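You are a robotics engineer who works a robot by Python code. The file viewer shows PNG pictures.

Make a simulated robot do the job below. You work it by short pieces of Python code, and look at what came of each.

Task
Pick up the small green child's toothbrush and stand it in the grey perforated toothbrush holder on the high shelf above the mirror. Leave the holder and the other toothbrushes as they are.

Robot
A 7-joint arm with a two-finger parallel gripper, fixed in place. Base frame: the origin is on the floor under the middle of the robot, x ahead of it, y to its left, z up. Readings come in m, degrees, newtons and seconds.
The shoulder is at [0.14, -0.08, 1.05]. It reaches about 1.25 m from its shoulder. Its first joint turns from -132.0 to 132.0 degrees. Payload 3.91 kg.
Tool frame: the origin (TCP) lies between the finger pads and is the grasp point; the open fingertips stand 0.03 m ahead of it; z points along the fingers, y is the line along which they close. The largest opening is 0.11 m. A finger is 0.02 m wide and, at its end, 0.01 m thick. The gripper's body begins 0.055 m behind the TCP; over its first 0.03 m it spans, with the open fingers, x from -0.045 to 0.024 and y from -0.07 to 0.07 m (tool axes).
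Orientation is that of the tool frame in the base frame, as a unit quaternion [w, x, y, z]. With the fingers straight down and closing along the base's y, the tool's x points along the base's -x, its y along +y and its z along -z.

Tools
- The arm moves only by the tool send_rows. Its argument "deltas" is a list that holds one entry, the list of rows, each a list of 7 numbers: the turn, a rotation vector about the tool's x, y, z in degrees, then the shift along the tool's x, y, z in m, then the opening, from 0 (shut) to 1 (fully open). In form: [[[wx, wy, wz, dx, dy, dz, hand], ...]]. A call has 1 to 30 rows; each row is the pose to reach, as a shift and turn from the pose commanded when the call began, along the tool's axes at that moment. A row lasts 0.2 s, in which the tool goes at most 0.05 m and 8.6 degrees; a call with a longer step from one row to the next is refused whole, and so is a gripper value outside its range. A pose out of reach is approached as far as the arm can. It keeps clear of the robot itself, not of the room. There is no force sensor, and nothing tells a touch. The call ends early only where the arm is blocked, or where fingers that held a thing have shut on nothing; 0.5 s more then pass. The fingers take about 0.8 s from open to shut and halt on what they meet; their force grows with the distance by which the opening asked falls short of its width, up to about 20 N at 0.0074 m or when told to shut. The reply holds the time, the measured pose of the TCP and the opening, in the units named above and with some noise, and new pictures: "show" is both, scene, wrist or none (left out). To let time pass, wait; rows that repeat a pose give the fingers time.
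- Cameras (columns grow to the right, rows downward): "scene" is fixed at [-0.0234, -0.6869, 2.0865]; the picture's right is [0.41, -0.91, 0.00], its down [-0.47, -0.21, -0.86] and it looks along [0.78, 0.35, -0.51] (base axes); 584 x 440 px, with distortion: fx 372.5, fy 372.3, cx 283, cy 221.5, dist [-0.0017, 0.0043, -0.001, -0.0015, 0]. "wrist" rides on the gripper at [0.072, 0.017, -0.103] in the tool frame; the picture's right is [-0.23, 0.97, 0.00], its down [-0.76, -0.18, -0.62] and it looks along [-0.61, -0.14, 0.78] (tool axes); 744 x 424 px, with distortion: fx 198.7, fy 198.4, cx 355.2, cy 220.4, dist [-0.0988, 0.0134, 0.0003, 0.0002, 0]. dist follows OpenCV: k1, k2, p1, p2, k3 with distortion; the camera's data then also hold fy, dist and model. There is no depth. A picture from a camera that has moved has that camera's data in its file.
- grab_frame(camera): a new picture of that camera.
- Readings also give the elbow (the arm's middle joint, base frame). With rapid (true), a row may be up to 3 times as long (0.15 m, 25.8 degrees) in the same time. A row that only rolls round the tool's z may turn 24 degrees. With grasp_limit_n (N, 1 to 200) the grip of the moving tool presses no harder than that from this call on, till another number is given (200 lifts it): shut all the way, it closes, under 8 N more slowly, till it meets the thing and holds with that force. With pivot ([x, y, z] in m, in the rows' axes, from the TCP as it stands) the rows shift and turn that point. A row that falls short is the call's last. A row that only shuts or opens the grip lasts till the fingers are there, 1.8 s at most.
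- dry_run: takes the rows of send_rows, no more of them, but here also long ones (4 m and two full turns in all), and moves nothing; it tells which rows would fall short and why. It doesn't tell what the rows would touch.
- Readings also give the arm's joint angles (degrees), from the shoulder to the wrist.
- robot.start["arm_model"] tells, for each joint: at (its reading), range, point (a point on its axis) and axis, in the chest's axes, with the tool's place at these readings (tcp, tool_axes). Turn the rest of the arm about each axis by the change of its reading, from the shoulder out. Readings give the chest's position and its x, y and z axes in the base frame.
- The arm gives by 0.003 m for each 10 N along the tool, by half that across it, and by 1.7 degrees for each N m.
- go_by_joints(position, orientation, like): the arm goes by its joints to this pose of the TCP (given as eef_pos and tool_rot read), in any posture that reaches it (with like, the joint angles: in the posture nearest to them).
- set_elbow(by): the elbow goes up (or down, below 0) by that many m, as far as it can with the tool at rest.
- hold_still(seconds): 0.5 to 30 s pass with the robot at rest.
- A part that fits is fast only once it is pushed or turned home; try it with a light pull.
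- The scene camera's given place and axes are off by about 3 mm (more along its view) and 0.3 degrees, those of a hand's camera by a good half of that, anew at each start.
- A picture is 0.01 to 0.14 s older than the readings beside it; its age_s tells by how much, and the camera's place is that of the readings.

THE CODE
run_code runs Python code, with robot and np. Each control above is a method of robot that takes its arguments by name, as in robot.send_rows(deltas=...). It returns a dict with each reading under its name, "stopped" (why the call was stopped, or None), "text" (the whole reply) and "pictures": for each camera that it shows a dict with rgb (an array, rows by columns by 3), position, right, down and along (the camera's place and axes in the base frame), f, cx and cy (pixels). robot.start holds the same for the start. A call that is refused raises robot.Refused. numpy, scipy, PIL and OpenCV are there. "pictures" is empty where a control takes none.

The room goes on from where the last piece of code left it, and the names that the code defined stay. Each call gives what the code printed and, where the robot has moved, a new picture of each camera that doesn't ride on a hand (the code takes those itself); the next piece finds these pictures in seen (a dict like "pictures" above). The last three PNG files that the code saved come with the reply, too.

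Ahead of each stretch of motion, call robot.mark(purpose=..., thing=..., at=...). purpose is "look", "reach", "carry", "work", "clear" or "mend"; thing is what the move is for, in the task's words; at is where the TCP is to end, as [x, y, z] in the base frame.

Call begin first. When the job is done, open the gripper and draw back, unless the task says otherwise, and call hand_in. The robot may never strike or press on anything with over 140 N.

Request:
begin()

```text
The code runs in /workdir/runs/start0.
clock: 0.0
eef_pos: [0.8246, -0.0467, 1.3619]
tool_rot: [0.0, -0.001, 1.0, 0.0]
finger_gap: 0.11
joint angles: [-2.4, 15.2, 0.5, 79.2, -0.1, 85.6, 2.9]
elbow: [0.3264, -0.0706, 1.5597]
chest position: [0.141, 0.0, 1.0502]
chest axes: [[1.0, 0.0, -0.0001], [0.0, 1.0, 0.0], [0.0001, 0.0, 1.0]]
at 0 s; pictures: scene
```

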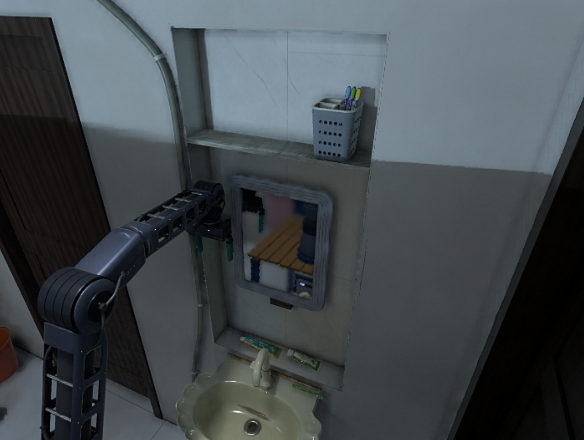

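```python
from PIL import Image
import cv2, json
print(robot.start.keys())
print(robot.start['arm_model'])
s=robot.grab_frame(camera='scene'); w=robot.grab_frame(camera='wrist')
print(s['text']); print(w['text'])
S=s['pictures']['scene']; W=w['pictures']['wrist']
print({k:v for k,v in S.items() if k!='rgb'}); print({k:v for k,v in W.items() if k!='rgb'})
def up(rgb,box,k,name):
    im=Image.fromarray(rgb).crop(box); im=im.resize((im.width*k,im.height*k),Image.LANCZOS); im.save(name)
up(S['rgb'],(170,310,370,440),6,'a.png'); up(S['rgb'],(280,60,400,180),8,'b.png'); up(W['rgb'],(0,0,744,424),2,'c.png')
```

```text
dict_keys(['stopped', 'text', 'clock', 'eef_pos', 'tool_rot', 'finger_gap', 'joint angles', 'elbow', 'chest position', 'chest axes', 'pictures', 'arm_model'])
{'at': [-2.4, 15.19, 0.52, 79.16, -0.14, 85.64, 2.9], 'range': [[-129.0, 129.0], [-84.0, 118.0], [-147.0, 147.0], [2.0, 147.0], [-164.0, 164.0], [-115.0, 115.0], [-172.0, 172.0]], 'point': [[-0.0001, -0.08, -0.1698], [-0.0001, -0.08, 0.0002], [0.0424, -0.0782, 0.1568], [0.1844, -0.0718, 0.5104], [0.3469, -0.0637, 0.5428], [0.6849, -0.0465, 0.517], [0.6849, -0.0465, 0.447]], 'axis': [[0.0001, 0.0, -1.0], [-0.0419, 0.9991, 0.0], [0.2617, 0.011, 0.9651], [-0.0506, 0.9987, 0.0023], [0.9958, 0.0506, -0.0758], [-0.0507, 0.9987, -0.0001], [0.0001, -0.0001, -1.0]], 'slides': [False, False, False, False, False, False, False], 'tcp': [0.6849, -0.0465, 0.312], 'tool_axes': [[-1.0, -0.0001, -0.0001], [-0.0001, 1.0, -0.0001], [0.0001, -0.0001, -1.0]]}
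taken
taken
{'position': array([-0.0234, -0.6869,  2.0865]), 'right': array([ 0.4096, -0.9123,  0.    ]), 'down': array([-0.4662, -0.2093, -0.8596]), 'along': array([ 0.7842,  0.352 , -0.511 ]), 'f': 372.5, 'cx': 283.0, 'cy': 221.5, 'fy': 372.3, 'dist': array([-0.0017,  0.0043, -0.001 , -0.0015,  0.    ]), 'model': 'radial', 'age_s': 0.119}
{'position': array([ 0.754 , -0.0292,  1.4639]), 'right': array([2.282e-01, 9.737e-01, 3.000e-04]), 'down': array([ 0.7608, -0.1784,  0.624 ]), 'along': array([ 0.6076, -0.1421, -0.7814]), 'f': 198.7, 'cx': 355.2, 'cy': 220.4, 'fy': 198.4, 'dist': array([-0.0988,  0.0134,  0.0003,  0.0002,  0.    ]), 'model': 'radial', 'age_s': 0.103}
at 0 s; pictures: a.png, b.png, c.png
```

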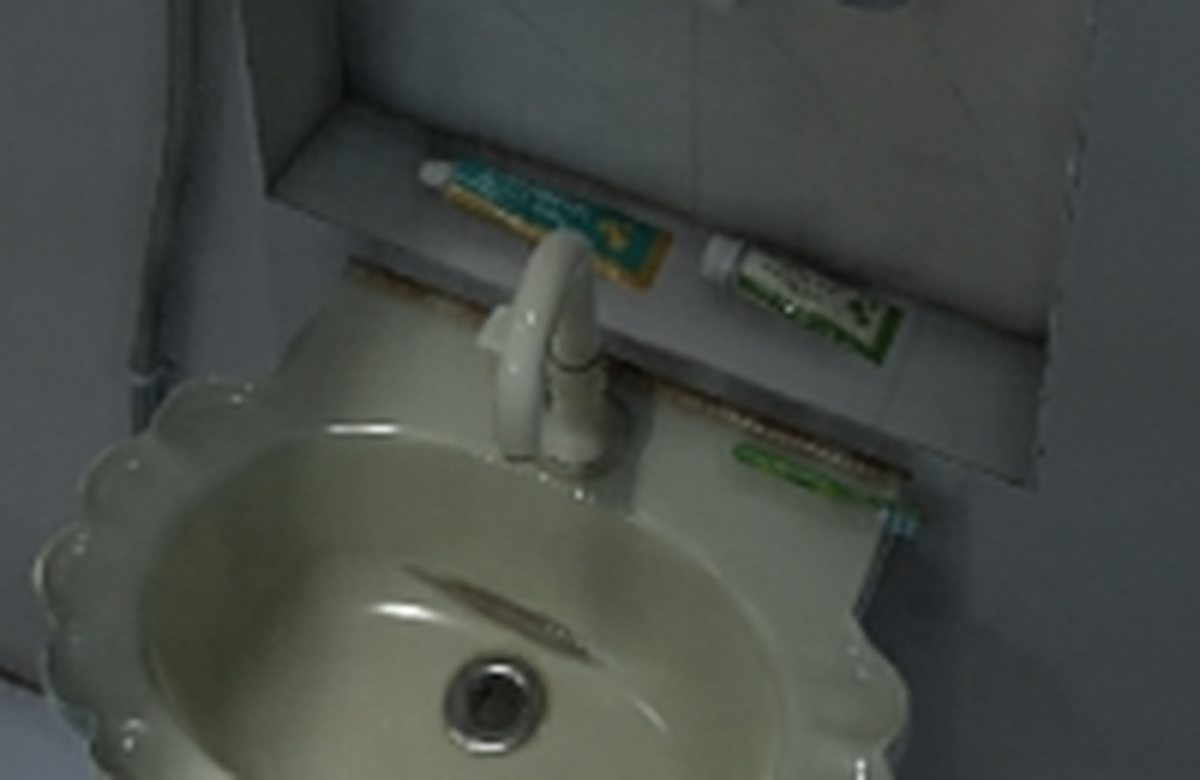

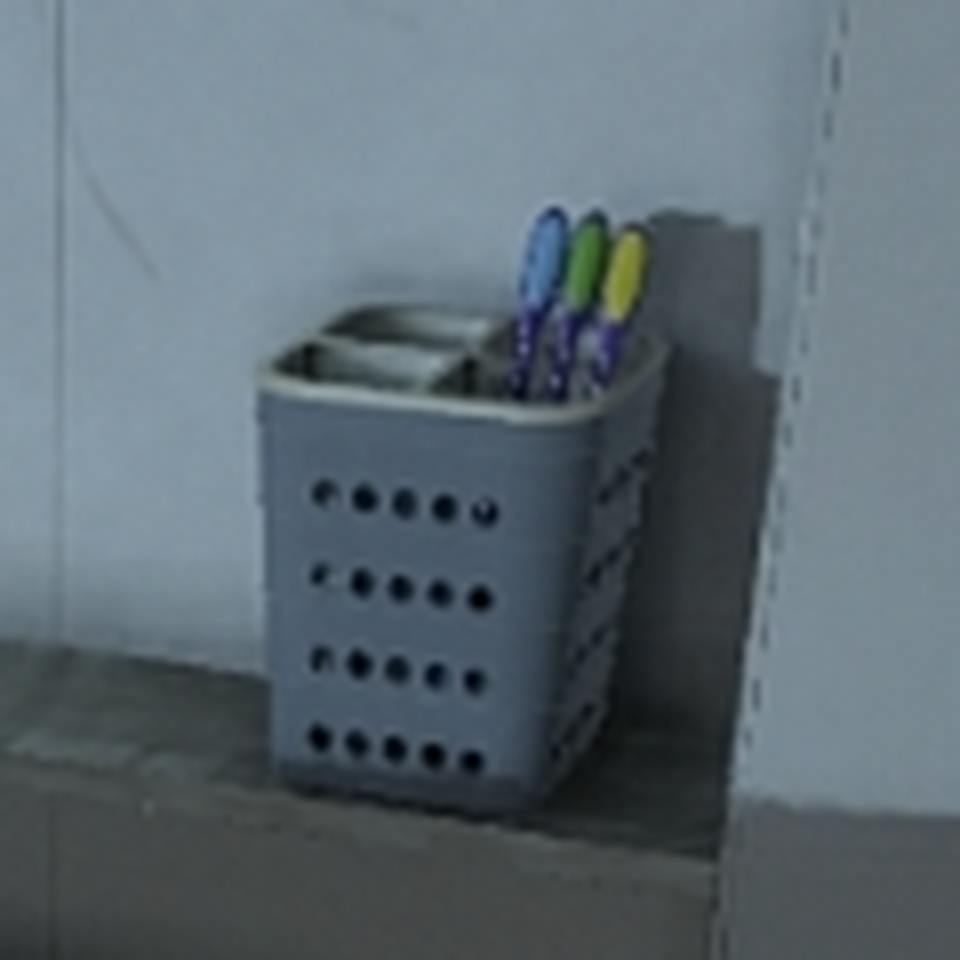

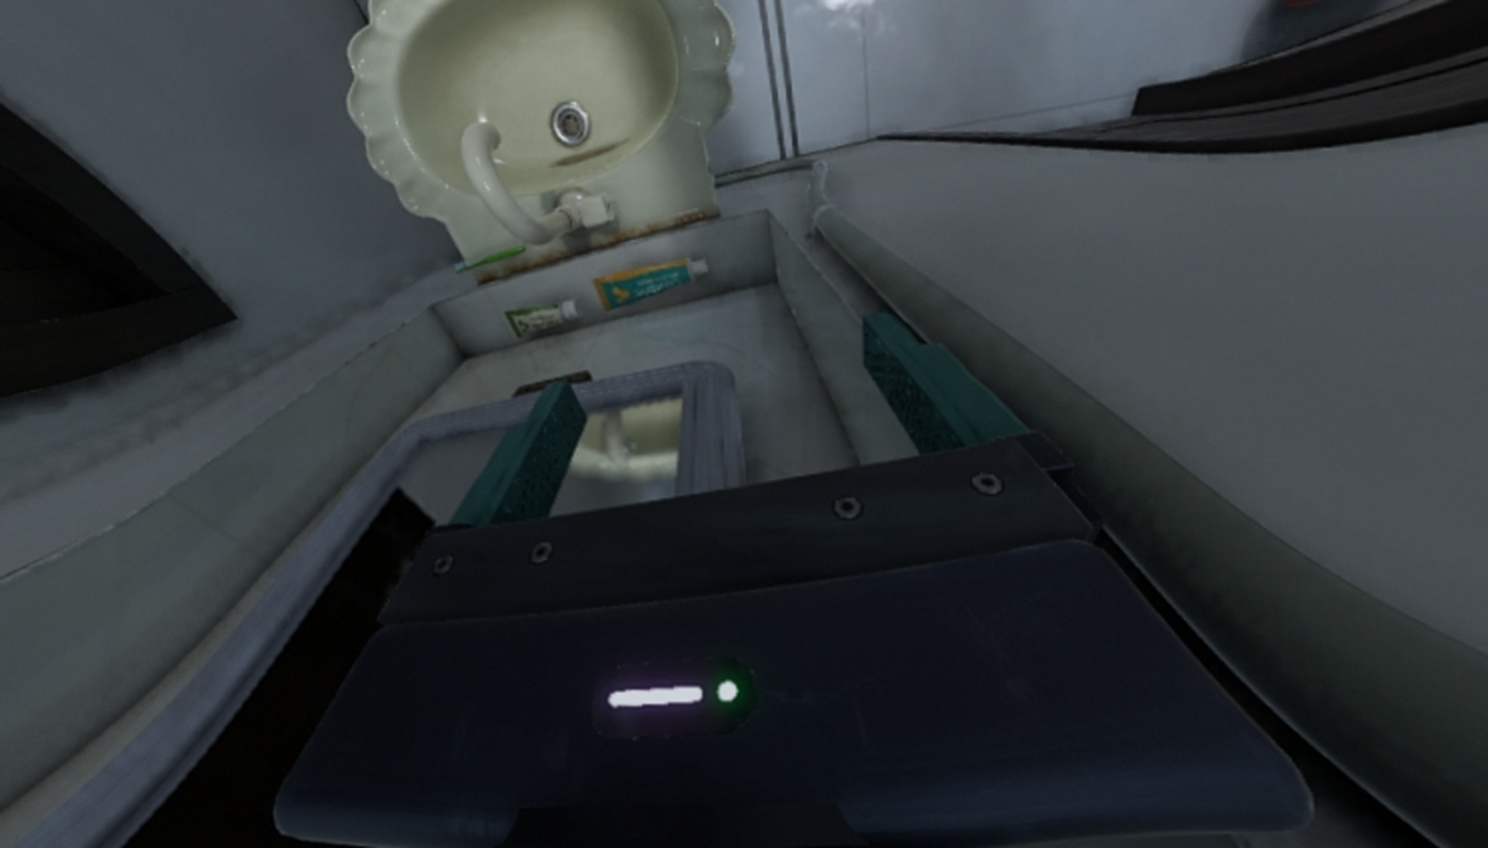

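```python
def avg(cam,n=10):
    L=[robot.grab_frame(camera=cam)['pictures'][cam] for _ in range(n)]
    P=dict(L[-1]); P['rgb']=np.clip(np.mean([l['rgb'].astype(float) for l in L],0)+.5,0,255).astype(np.uint8)
    for k in ('position','right','down','along'): P[k]=np.mean([l[k] for l in L],0)
    return P
def Kof(P): return np.array([[P['f'],0,P['cx']],[0,P['fy'],P['cy']],[0,0,1.]])
def Rof(P): return np.array([P['right'],P['down'],P['along']])
def ray(P,u,v):
    n=cv2.undistortPointsIter(np.array([[[u,v]]],float),Kof(P),np.array(P['dist'],float),None,None,(3,100,1e-10))[0,0]
    d=Rof(P).T@np.array([n[0],n[1],1]); return np.array(P['position']),d/np.linalg.norm(d)
def proj(P,X):
    X=np.atleast_2d(np.array(X,float)); c=(X-P['position'])@Rof(P).T
    return cv2.projectPoints(c,np.zeros(3),np.zeros(3),Kof(P),np.array(P['dist'],float))[0][:,0]
def tri(*obs):
    A=np.zeros((3,3));b=np.zeros(3);rs=[ray(*o) for o in obs]
    for o,d in rs:
        M=np.eye(3)-np.outer(d,d);A+=M;b+=M@o
    X=np.linalg.solve(A,b)
    return X.round(4),[round(float(np.linalg.norm(np.cross(X-o,d))),4) for o,d in rs]
def hit(P,u,v,ax,val):
    o,d=ray(P,u,v); return (o+d*(val-o[ax])/d[ax]).round(4)
from PIL import ImageDraw
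def zoom(P,box,k,name,gain=1.0,pts=None,step=10):
    rgb=np.clip(P['rgb'].astype(float)*gain,0,255).astype(np.uint8)
    im=Image.fromarray(rgb).crop(box); im=im.resize((im.width*k,im.height*k),Image.BICUBIC)
    d=ImageDraw.Draw(im)
    for u in range((box[0]//step+1)*step,box[2],step):
        x=(u-box[0]+.5)*k; d.line([x,0,x,8],fill='yellow'); d.text((x+2,8),str(u),fill='yellow')
    for v in range((box[1]//step+1)*step,box[3],step):
        y=(v-box[1]+.5)*k; d.line([0,y,8,y],fill='yellow'); d.text((10,y-5),str(v),fill='yellow')
    if pts is not None:
        for u,v in pts:
            x=(u-box[0]+.5)*k;y=(v-box[1]+.5)*k; d.ellipse([x-2,y-2,x+2,y+2],fill='red')
    im.save(name)
S0=avg('scene',12); W0=avg('wrist',12)
zoom(S0,(270,350,360,410),14,'a.png',1.8); zoom(W0,(205,100,305,185),12,'b.png',1.6); zoom(S0,(160,10,400,200),5,'c.png',1.4,step=20)
```

```text
at 0 s; pictures: a.png, b.png, c.png
```

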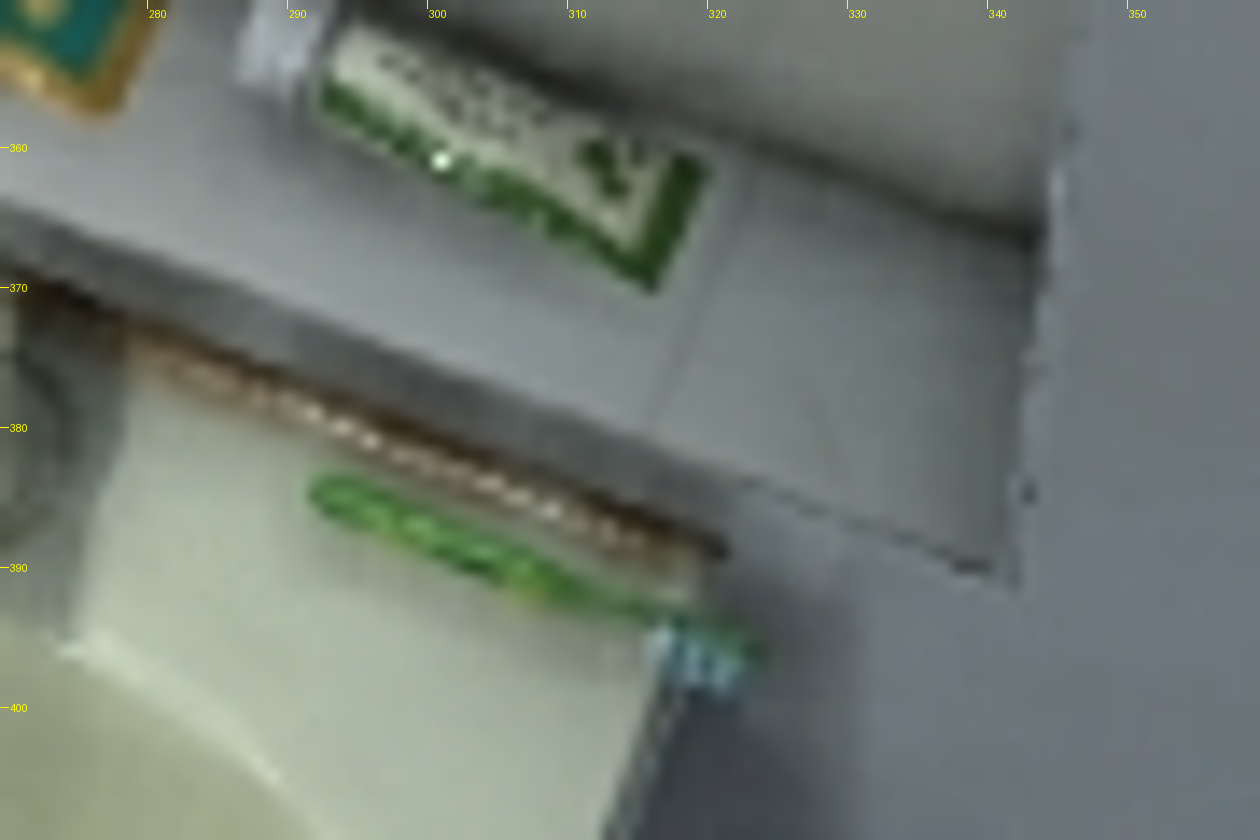

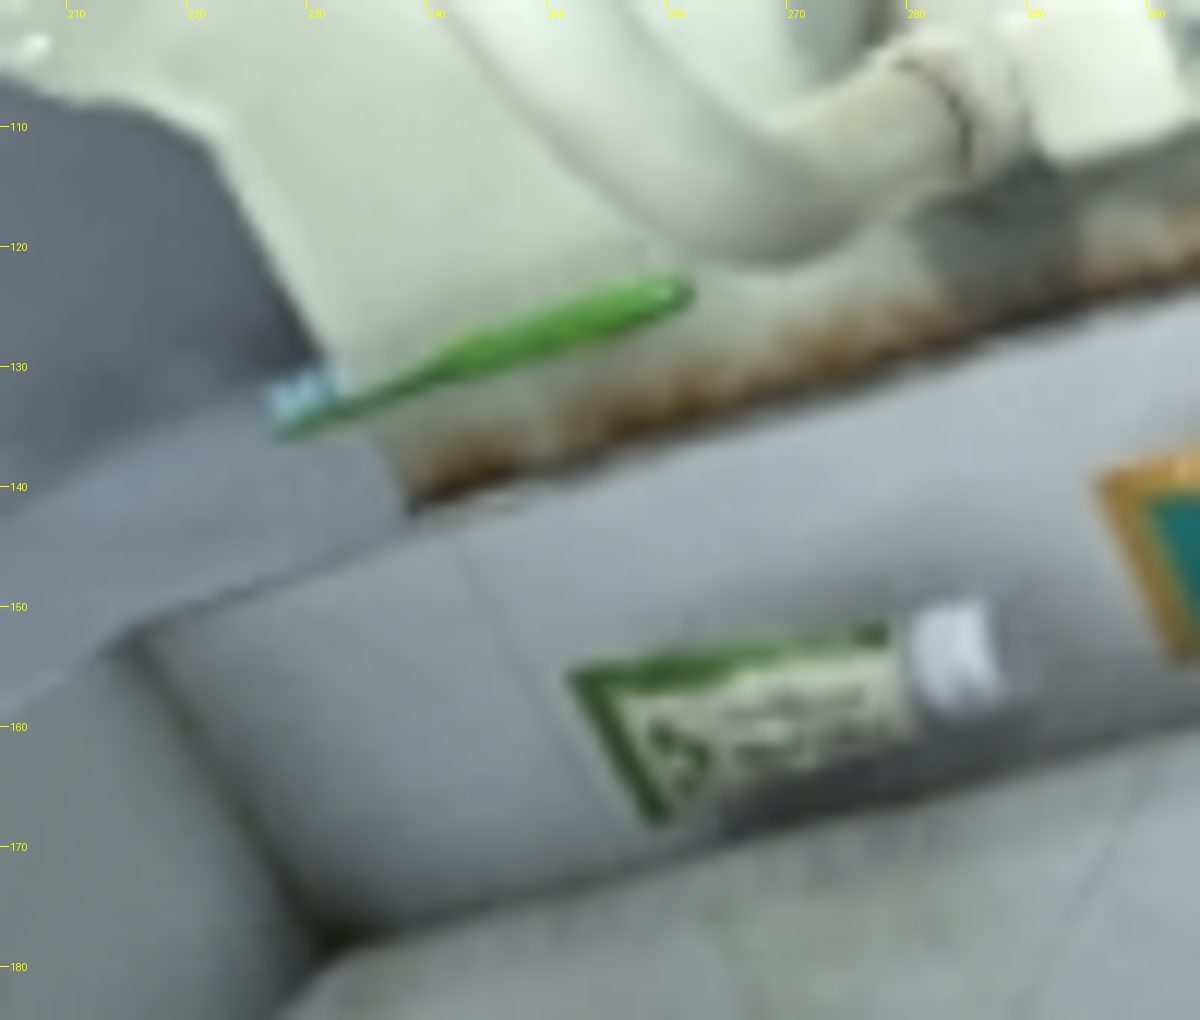

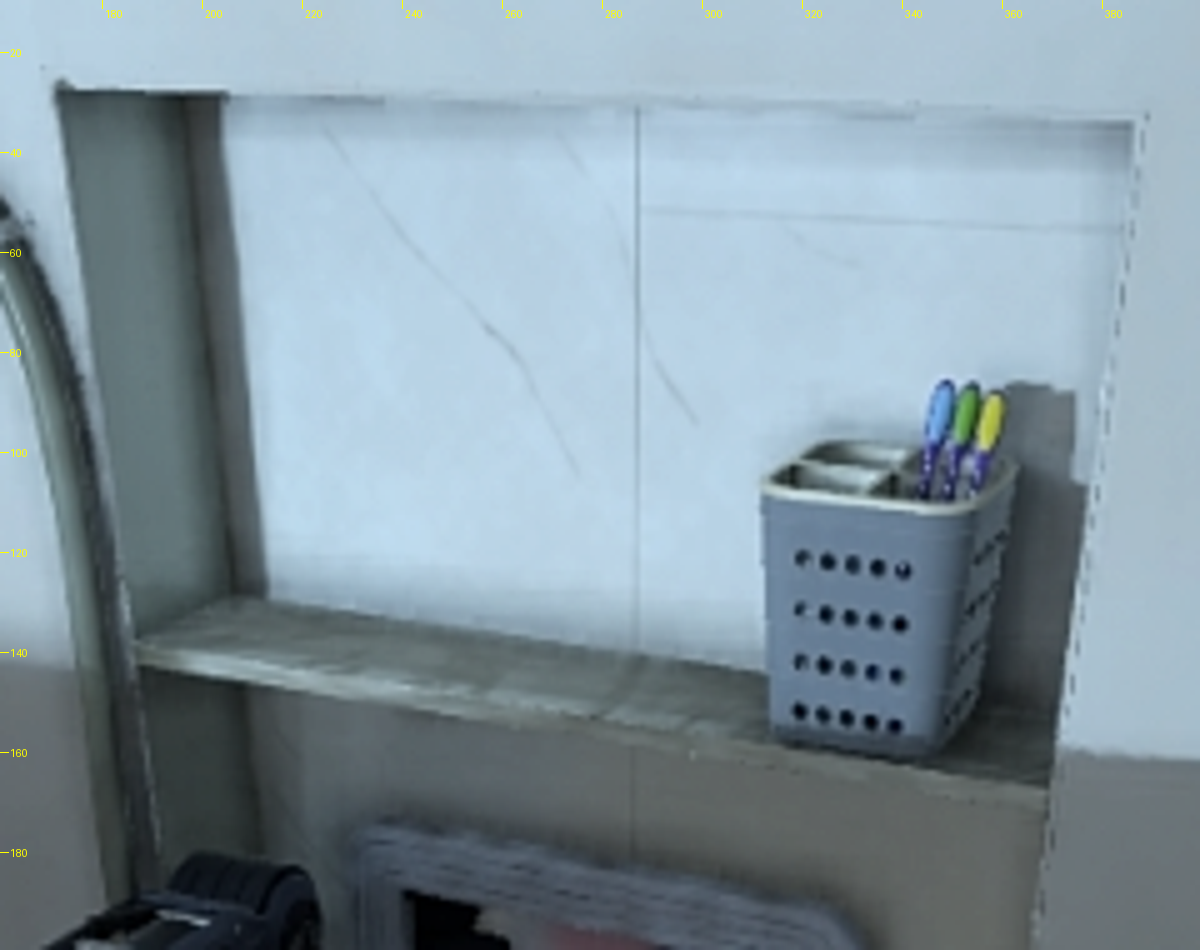

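```python
for n,a,b in [('tail',(291.5,384.3),(262.5,123.6)),('head',(323.8,395.8),(227,135.6)),('sink corner',(321.3,388.8),(238.5,142)),('niche RF',(342,391),(215,152.3)),
 ('tube c1',(316.3,370.3),(251.8,155.8)),('tube c2',(320,361),(259,168.5)),('niche LF',(215,342),(384,105)),('niche LB',(227.5,326),(389,141)),('drain',(252,427),(285,61))]:
    print(n,tri((S0,*a),(W0,*b)))
zoom(S0,(200,160,360,440),4,'a.png',1.8,step=20); zoom(W0,(160,0,460,280),4,'b.png',1.5,step=20)
```

```text
tail (array([ 0.819 , -0.3425,  0.8141]), [0.0028, 0.0028])
head (array([ 0.8193, -0.473 ,  0.8199]), [0.0031, 0.0031])
sink corner (array([ 0.8503, -0.453 ,  0.8094]), [0.0031, 0.0031])
niche RF (array([ 0.8529, -0.532 ,  0.8395]), [0.0025, 0.0025])
tube c1 (array([ 0.8987, -0.4141,  0.8393]), [0.0027, 0.0027])
tube c2 (array([ 0.946 , -0.4129,  0.8392]), [0.0028, 0.0028])
niche LF (array([0.8552, 0.0277, 0.8404]), [0.0045, 0.0045])
niche LB (array([0.9612, 0.0296, 0.8328]), [0.0027, 0.0027])
drain (array([ 0.6721, -0.2424,  0.6886]), [0.0036, 0.0036])
at 0 s; pictures: a.png, b.png
```

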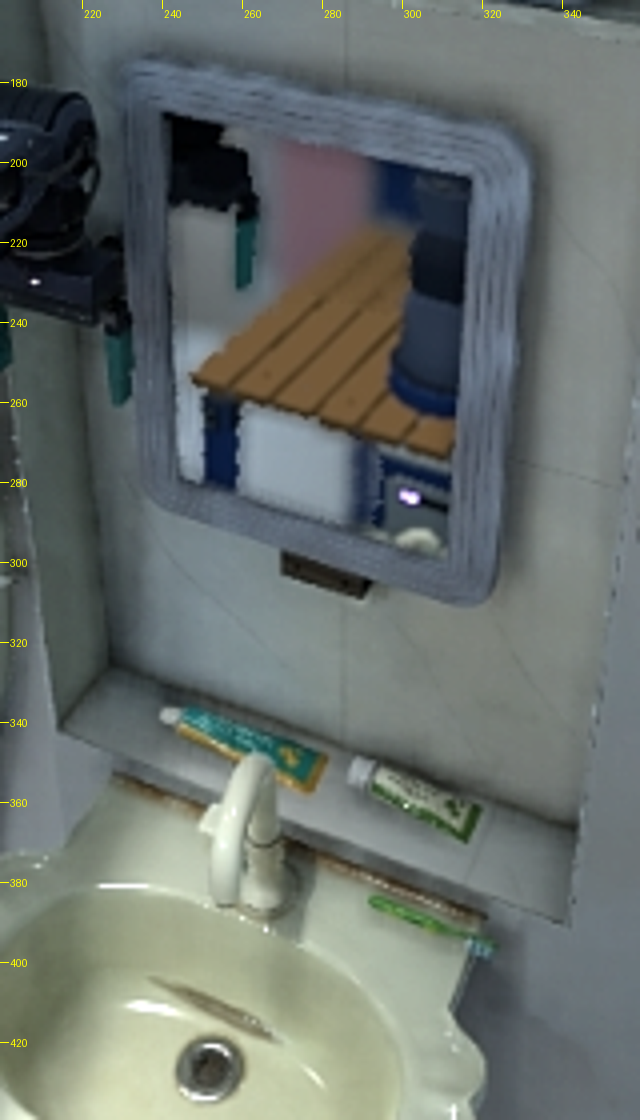

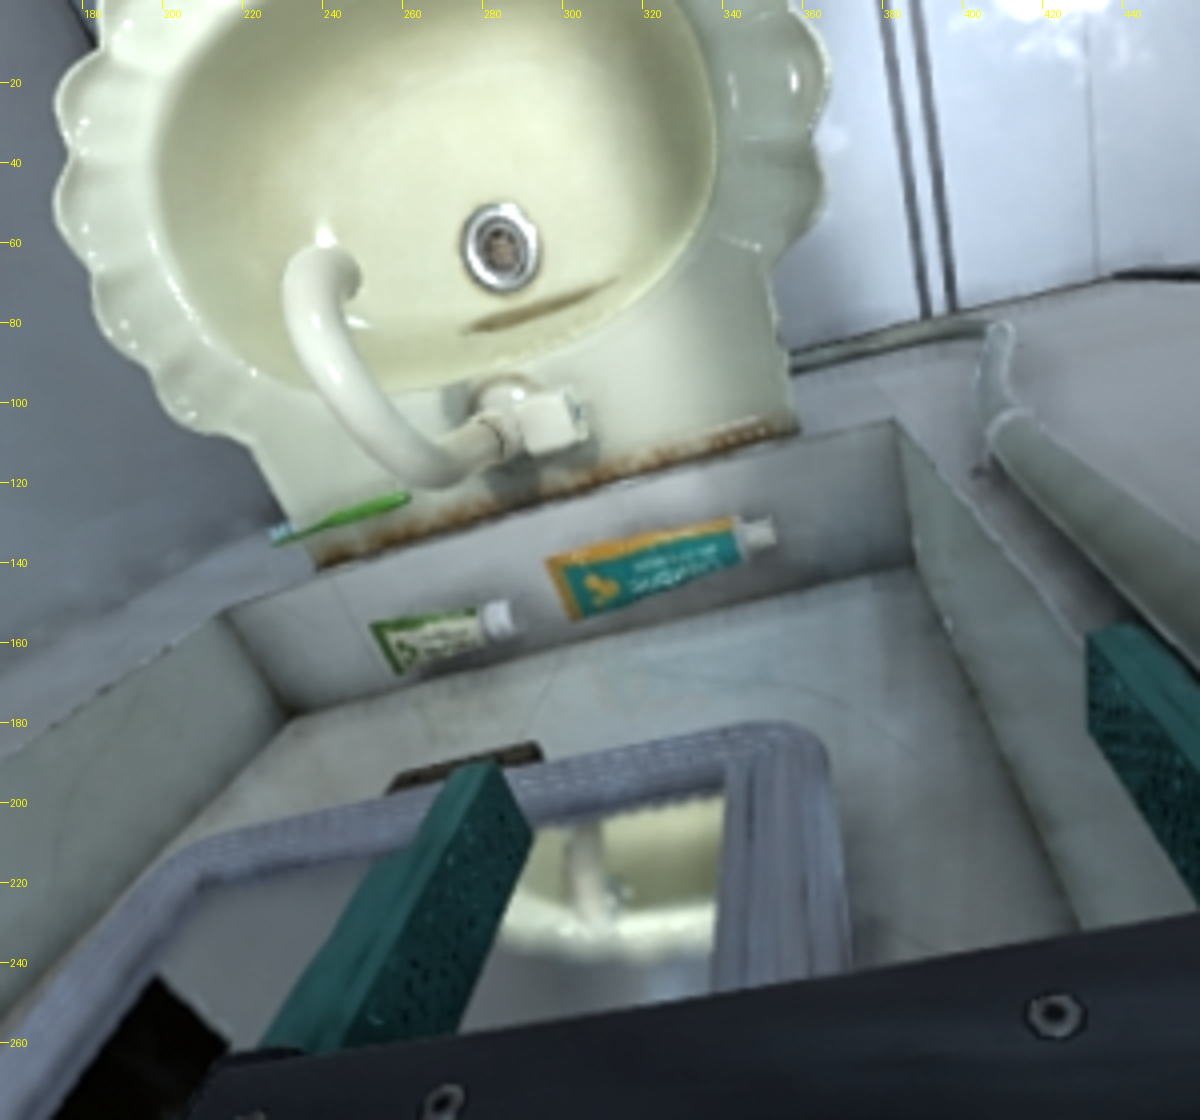

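```python
for n,p in [('niche TL',(171.5,27.5)),('niche TR',(387,33.5)),('shelf FL top',(186.5,138.5)),('shelf FL bot',(187,142.5)),('shelf FR top',(369,167)),('niche BR',(342,391)),('niche BL',(215,342))]:
    print(n,hit(S0,*p,0,0.853))
print('shelf back L',hit(S0,206,128.5,0,0.96))
zs=hit(S0,369,167,0,0.853)[2]
for p in [(315,158),(345,161),(355,152)]: print('holder base',hit(S0,*p,2,zs))
for n,a,b in [('spout end',(256,385),(241,66)),('tap collar',(265.5,370),(283,109)),('tap top',(262,349),(243,97)),('tap base',(266,384),(286,100)),('bracket R',(291,308),(256,195)),('bracketL',(270,301),(294,185))]:
    print(n,tri((S0,*a),(W0,*b)))
zoom(S0,(300,75,375,170),12,'a.png',1.5,step=5)
Image.fromarray(np.clip(S0['rgb']*1.8,0,255).astype(np.uint8)).resize((1168,880),Image.BICUBIC).save('b.png')
zoom(S0,(160,165,280,280),9,'c.png',2.5,step=10)
```

```text
niche TL [0.853  0.0233 2.0243]
niche TR [ 0.853  -0.5304  2.0268]
shelf FL top [0.853  0.0242 1.7283]
shelf FL bot [0.853  0.0243 1.7158]
shelf FR top [ 0.853  -0.5279  1.7301]
niche BR [ 0.853  -0.5334  0.8432]
niche BL [0.853  0.0202 0.8478]
shelf back L [0.96   0.0271 1.7291]
holder base [ 0.8557 -0.3844  1.7301]
holder base [ 0.8675 -0.4623  1.7301]
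holder base [ 0.9429 -0.4687  1.7301]
spout end (array([ 0.6795, -0.2684,  0.9474]), [0.0016, 0.0016])
tap collar (array([ 0.7949, -0.2425,  0.8726]), [0.0046, 0.0046])
tap top (array([ 0.7463, -0.2526,  1.0429]), [0.0097, 0.0097])
tap base (array([ 0.78  , -0.248 ,  0.8091]), [0.0069, 0.0069])
bracket R (array([ 0.9223, -0.2927,  1.0996]), [0.0037, 0.0037])
bracketL (array([ 0.9237, -0.203 ,  1.097 ]), [0.0062, 0.0062])
at 0 s; pictures: a.png, b.png, c.png
```

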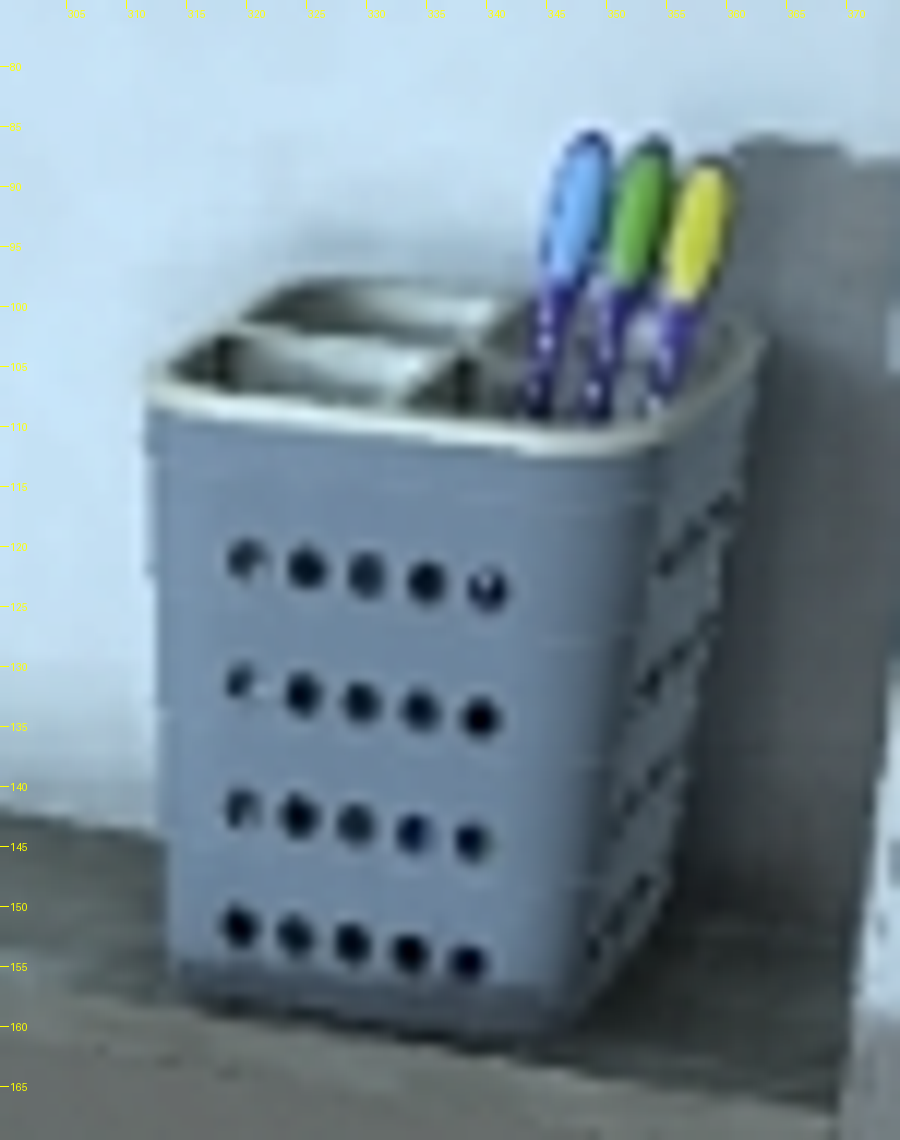

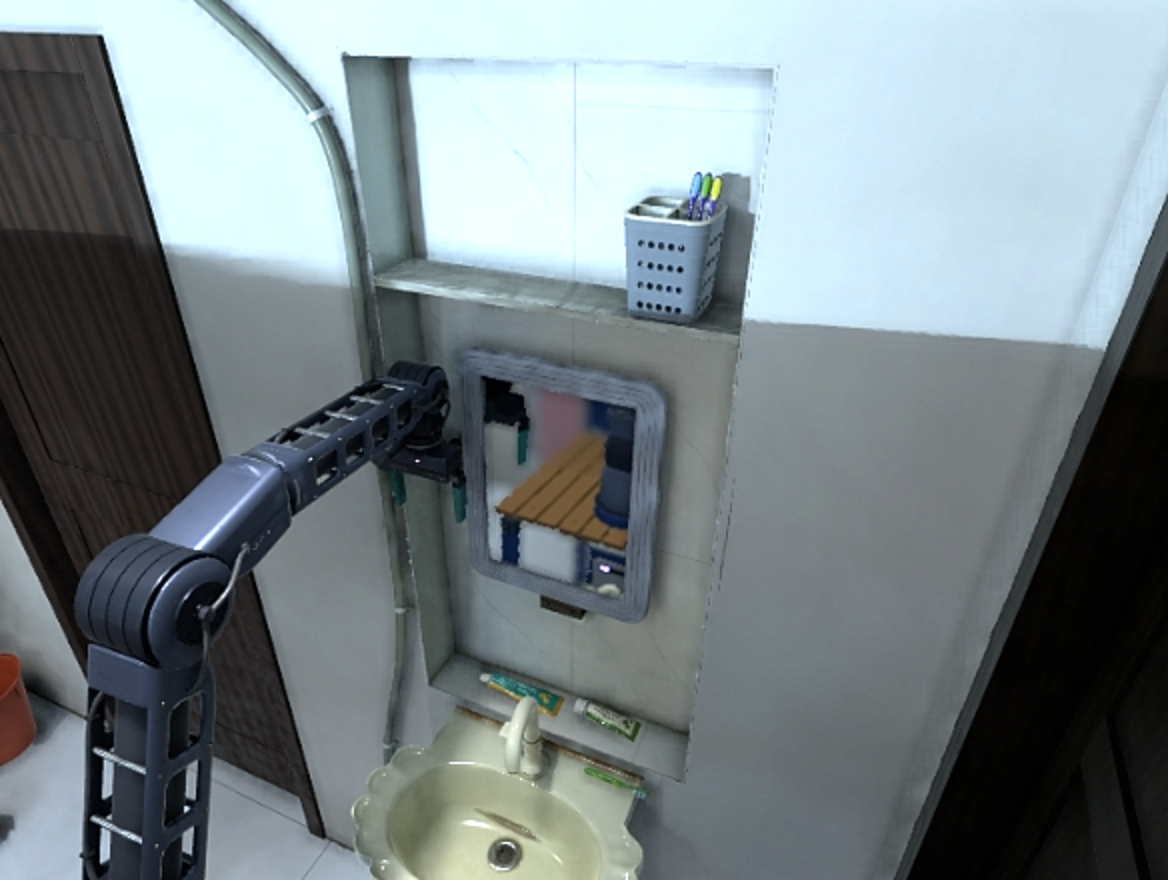

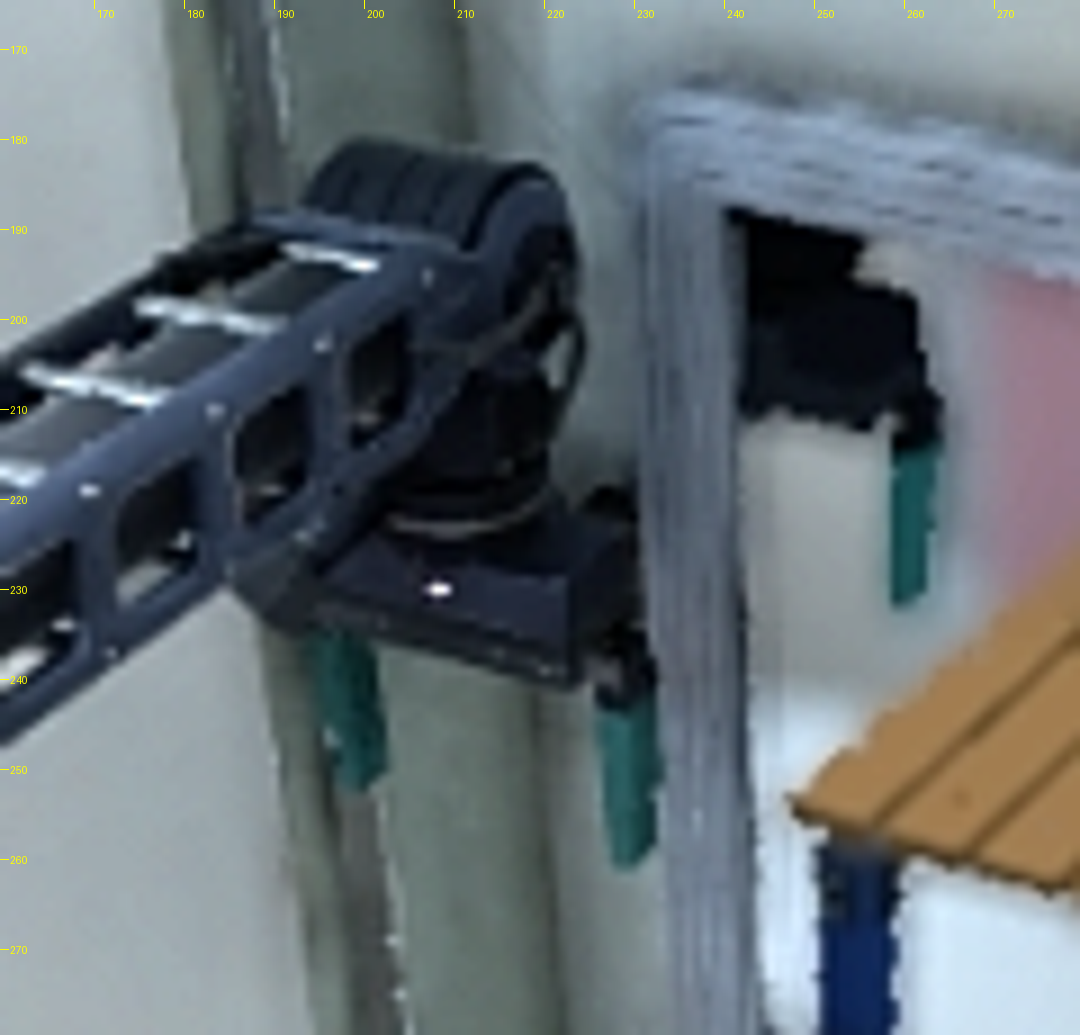

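```python
from scipy.spatial.transform import Rotation as Rot, Slerp
from scipy.optimize import least_squares
print('rim front',hit(S0,330,109,0,0.858))
zr=hit(S0,330,109,0,0.858)[2]
for n,p in [('FL',(312,106)),('FR',(352,111.5)),('BR',(363,102)),('BL',(325,98)),('div L',(318.5,101.7)),('div C',(337.5,103.3)),('div F',(331.5,108.7)),('div B',(342.5,99.5))]: print(n,hit(S0,*p,2,zr))
AM=robot.start['arm_model']; CH=np.array(robot.start['chest position'])
def fk(q):
    R=np.eye(3);t=np.zeros(3);pts=[]
    for i in range(7):
        p=np.array(AM['point'][i]);a=np.array(AM['axis'][i]);a=a/np.linalg.norm(a)
        pts.append(R@p+t+CH)
        Ri=Rot.from_rotvec(a*np.radians(q[i]-AM['at'][i])).as_matrix()
        t=t+R@(p-Ri@p);R=R@Ri
    return R@np.array(AM['tcp'])+t+CH,R@np.array(AM['tool_axes']).T,np.array(pts)
def ik(p,R,q0):
    lo,hi=np.array(AM['range']).T
    def f(q):
        a,b,_=fk(q);return np.r_[(a-p)*100,Rot.from_matrix(b@R.T).as_rotvec()*20,q[2]*1e-3]
    r=least_squares(f,q0,bounds=(lo,hi));return r.x.round(1),round(float(np.linalg.norm(fk(r.x)[0]-p)),4)
def q2R(q): return Rot.from_quat([q[1],q[2],q[3],q[0]]).as_matrix()
Rg=np.array([[0,1,0],[1,0,0],[0,0,-1.]]).T
def Rplace(yaw,pitch):
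    R0=np.array([[0,0,-1],[0,1,0],[1,0,0.]]).T
    return Rot.from_euler('z',yaw,degrees=True).as_matrix()@Rot.from_euler('y',-pitch,degrees=True).as_matrix()@R0
q0=np.array(AM['at'])
print('grasp',ik(np.array([.819,-.425,.84]),Rg,q0))
for yaw in (-15,-25,-35):
  for pitch,zt in ((10,1.87),(15,1.87),(20,1.87),(0,1.785),(5,1.785)):
    R=Rplace(yaw,pitch);p=np.array([.882,-.40,zt])-R@np.array([.085,0,.024])
    print(yaw,pitch,p.round(3),ik(p,R,q0))
print(W0['position']-q2R(robot.start['tool_rot'])@np.array([.072,.017,-.103]))
```

```text
rim front [ 0.858  -0.4162  1.8597]
FL [ 0.8678 -0.3662  1.8597]
FR [ 0.8569 -0.4711  1.8597]
BR [ 0.9621 -0.4718  1.8597]
BL [ 0.9651 -0.3674  1.8597]
div L [ 0.9177 -0.3656  1.8597]
div C [ 0.9212 -0.4158  1.8597]
div F [ 0.8622 -0.4187  1.8597]
div B [ 0.9675 -0.4154  1.8597]
grasp (array([27. , 44.6, -0. , 96.3,  0. , 39.1, 63. ]), 0.0)
-15 10 [ 0.845 -0.39   1.95 ] (array([ 26.9,  21.6,  -0. ,  24.7,  20.5,  35.2, -14.9]), 0.0)
-15 15 [ 0.838 -0.388  1.946] (array([ 26.9,  16.5,   0. ,  36.4,  28.8,  24.5, -23.4]), 0.0)
-15 20 [ 0.832 -0.387  1.942] (array([ 26.9,  13.5,  -0. ,  44. ,  43.5,  16.4, -38.2]), 0.0)
-15 0 [ 0.859 -0.394  1.87 ] (array([ 26.6,  15.6,  -0. ,  41.2,  20.6,  35. , -17.1]), 0.0)
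-15 5 [ 0.852 -0.392  1.868] (array([ 26.8,  12.5,  -0. ,  48.6,  27.2,  26.4, -23.6]), 0.0)
-25 10 [ 0.847 -0.384  1.95 ] (array([22.7, 20.7, -0. , 26.2, -4.2, 33.1,  3.1]), 0.0)
-25 15 [ 0.841 -0.381  1.946] (array([22.6, 15.9, -0. , 37.3, -6.1, 21.9,  5.1]), 0.0)
-25 20 [ 0.835 -0.378  1.942] (array([ 22.6,  13. ,  -0. ,  44.8, -10.3,  12.4,   9.3]), 0.0)
-25 0 [ 0.86 -0.39  1.87] (array([22.7, 15.1, -0. , 41.9, -4.2, 33. ,  3.5]), 0.0)
-25 5 [ 0.854 -0.387  1.868] (array([22.7, 12. , -0. , 49.2, -5.7, 23.9,  5. ]), 0.0)
-35 10 [ 0.851 -0.378  1.95 ] (array([ 18.5,  22.6,  -0. ,  23. , -27.5,  37.3,  19.6]), 0.0)
-35 15 [ 0.845 -0.374  1.946] (array([ 18.4,  17.1,  -0. ,  35.4, -37.7,  26.8,  30.1]), 0.0)
-35 20 [ 0.84  -0.37   1.942] (array([ 18.4,  14. ,  -0. ,  43.3, -53.5,  19.5,  46. ]), 0.0)
-35 0 [ 0.862 -0.386  1.87 ] (array([ 18.8,  16.1,  -0. ,  40.4, -27.7,  36.8,  22.8]), 0.0)
-35 5 [ 0.856 -0.382  1.868] (array([ 18.6,  12.9,  -0. ,  47.9, -35.7,  28.7,  30.8]), 0.0)
[ 0.82603386 -0.04605597  1.3609    ]
at 0 s; pictures: none, as the robot has not moved
```

```python
cmdp=np.array([0.8259,-0.0465,1.3620]); cmdR=np.array([[-1,0,0],[0,1,0],[0,0,-1.]]); cmdh=1.0
def rows_of(poses):
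    return [[float(v) for v in np.r_[np.degrees(Rot.from_matrix(cmdR.T@R).as_rotvec()),cmdR.T@(p-cmdp),h]] for p,R,h in poses]
def ease(t): return t*t*(3-2*t)
def bez(C,s):
    C=[np.array(c,float) for c in C]
    while len(C)>1: C=[a*(1-s)+b*s for a,b in zip(C[:-1],C[1:])]
    return C[0]
def path(ctrl,R1,h1,n,rr=(0,1),hr=(0,1)):
    sl=Slerp([0,1],Rot.from_matrix([cmdR,R1]));out=[]
    for i in range(1,n+1):
        t=i/n;f=lambda r:ease(np.clip((t-r[0])/(r[1]-r[0]),0,1))
        out.append((bez([cmdp]+list(ctrl),ease(t)),sl(f(rr)).as_matrix(),cmdh+(h1-cmdh)*f(hr)))
    return out
def steps(poses):
    P=[(cmdp,cmdR,cmdh)]+poses
    return max(np.linalg.norm(a[0]-b[0]) for a,b in zip(P,P[1:])),max(np.degrees(Rot.from_matrix(a[1].T@b[1]).magnitude()) for a,b in zip(P,P[1:]))
def go(poses,**kw):
    global cmdp,cmdR,cmdh
    r=robot.send_rows(deltas=[rows_of(poses)],**kw)
    cmdp,cmdR,cmdh=poses[-1]
    print(r['text']);print('stopped',r['stopped'],'cmd',cmdp.round(4));return r
P=path([(0.76,-0.16,1.36),(0.76,-0.44,1.30),(0.79,-0.43,0.97)],Rg,0.3,22,rr=(0.05,0.9),hr=(0,0.6))
print(steps(P)); 
for p,R,h in P[::2]: print(p.round(3))
d=robot.dry_run(deltas=[rows_of(P)]); print(d['text'])
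```

```text
(np.float64(0.042361763641795905), np.float64(7.21216331715043))
[ 0.825 -0.049  1.362]
[ 0.816 -0.065  1.361]
[ 0.803 -0.099  1.358]
[ 0.789 -0.15   1.348]
[ 0.778 -0.215  1.326]
[ 0.772 -0.285  1.289]
[ 0.771 -0.347  1.234]
[ 0.774 -0.394  1.163]
[ 0.78  -0.42   1.087]
[ 0.786 -0.429  1.018]
[ 0.789 -0.43   0.976]
every row is in reach
at 0 s; pictures: scene
```

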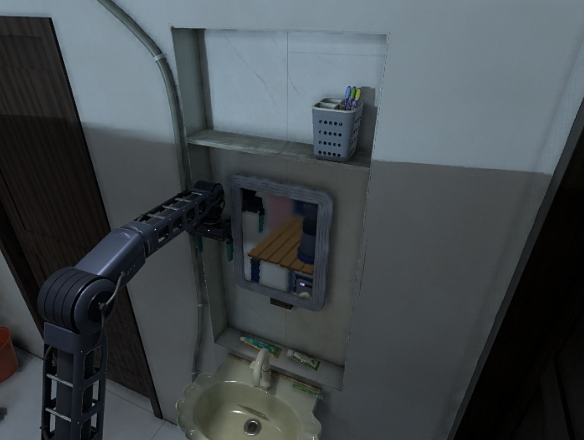

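```python
robot.mark(purpose='reach',thing="small green child's toothbrush",at=[0.819,-0.425,0.84])
r=go(P)
W1=avg('wrist',10); S1=avg('scene',6)
print({k:W1[k] for k in ('position','right','down','along')})
zoom(W1,(0,0,744,424),2,'a.png',1.3,step=50)
print(proj(W1,[[.819,-.3425,.814],[.819,-.473,.82]]))
zoom(W1,(270,0,450,190),6,'b.png',1.3,step=10)
```

```text
clock: 4.9
eef_pos: [0.7876, -0.4294, 0.97]
tool_rot: [-0.001, 0.706, 0.708, 0.0]
finger_gap: 0.032
joint angles: [14.6, 34.8, -18.7, 98.4, 13.9, 49.2, 50.5]
elbow: [0.469, -0.1807, 1.4718]
joints allow a turn about the tool's z of: [160.0, -280.0]
chest position: [0.141, -0.0001, 1.0502]
chest axes: [[1.0, 0.0, -0.0001], [0.0, 1.0, 0.0001], [0.0001, -0.0001, 1.0]]
stopped None cmd [ 0.79 -0.43  0.97]
{'position': array([ 0.806 , -0.3575,  1.0725]), 'right': array([ 0.9743, -0.2251, -0.0032]), 'down': array([-0.1741, -0.762 ,  0.6237]), 'along': array([-0.1429, -0.6072, -0.7817])}
[[364.97258274  52.3103043 ]
 [384.45169752 167.33191072]]
at 5 s; pictures: scene, a.png, b.png
```

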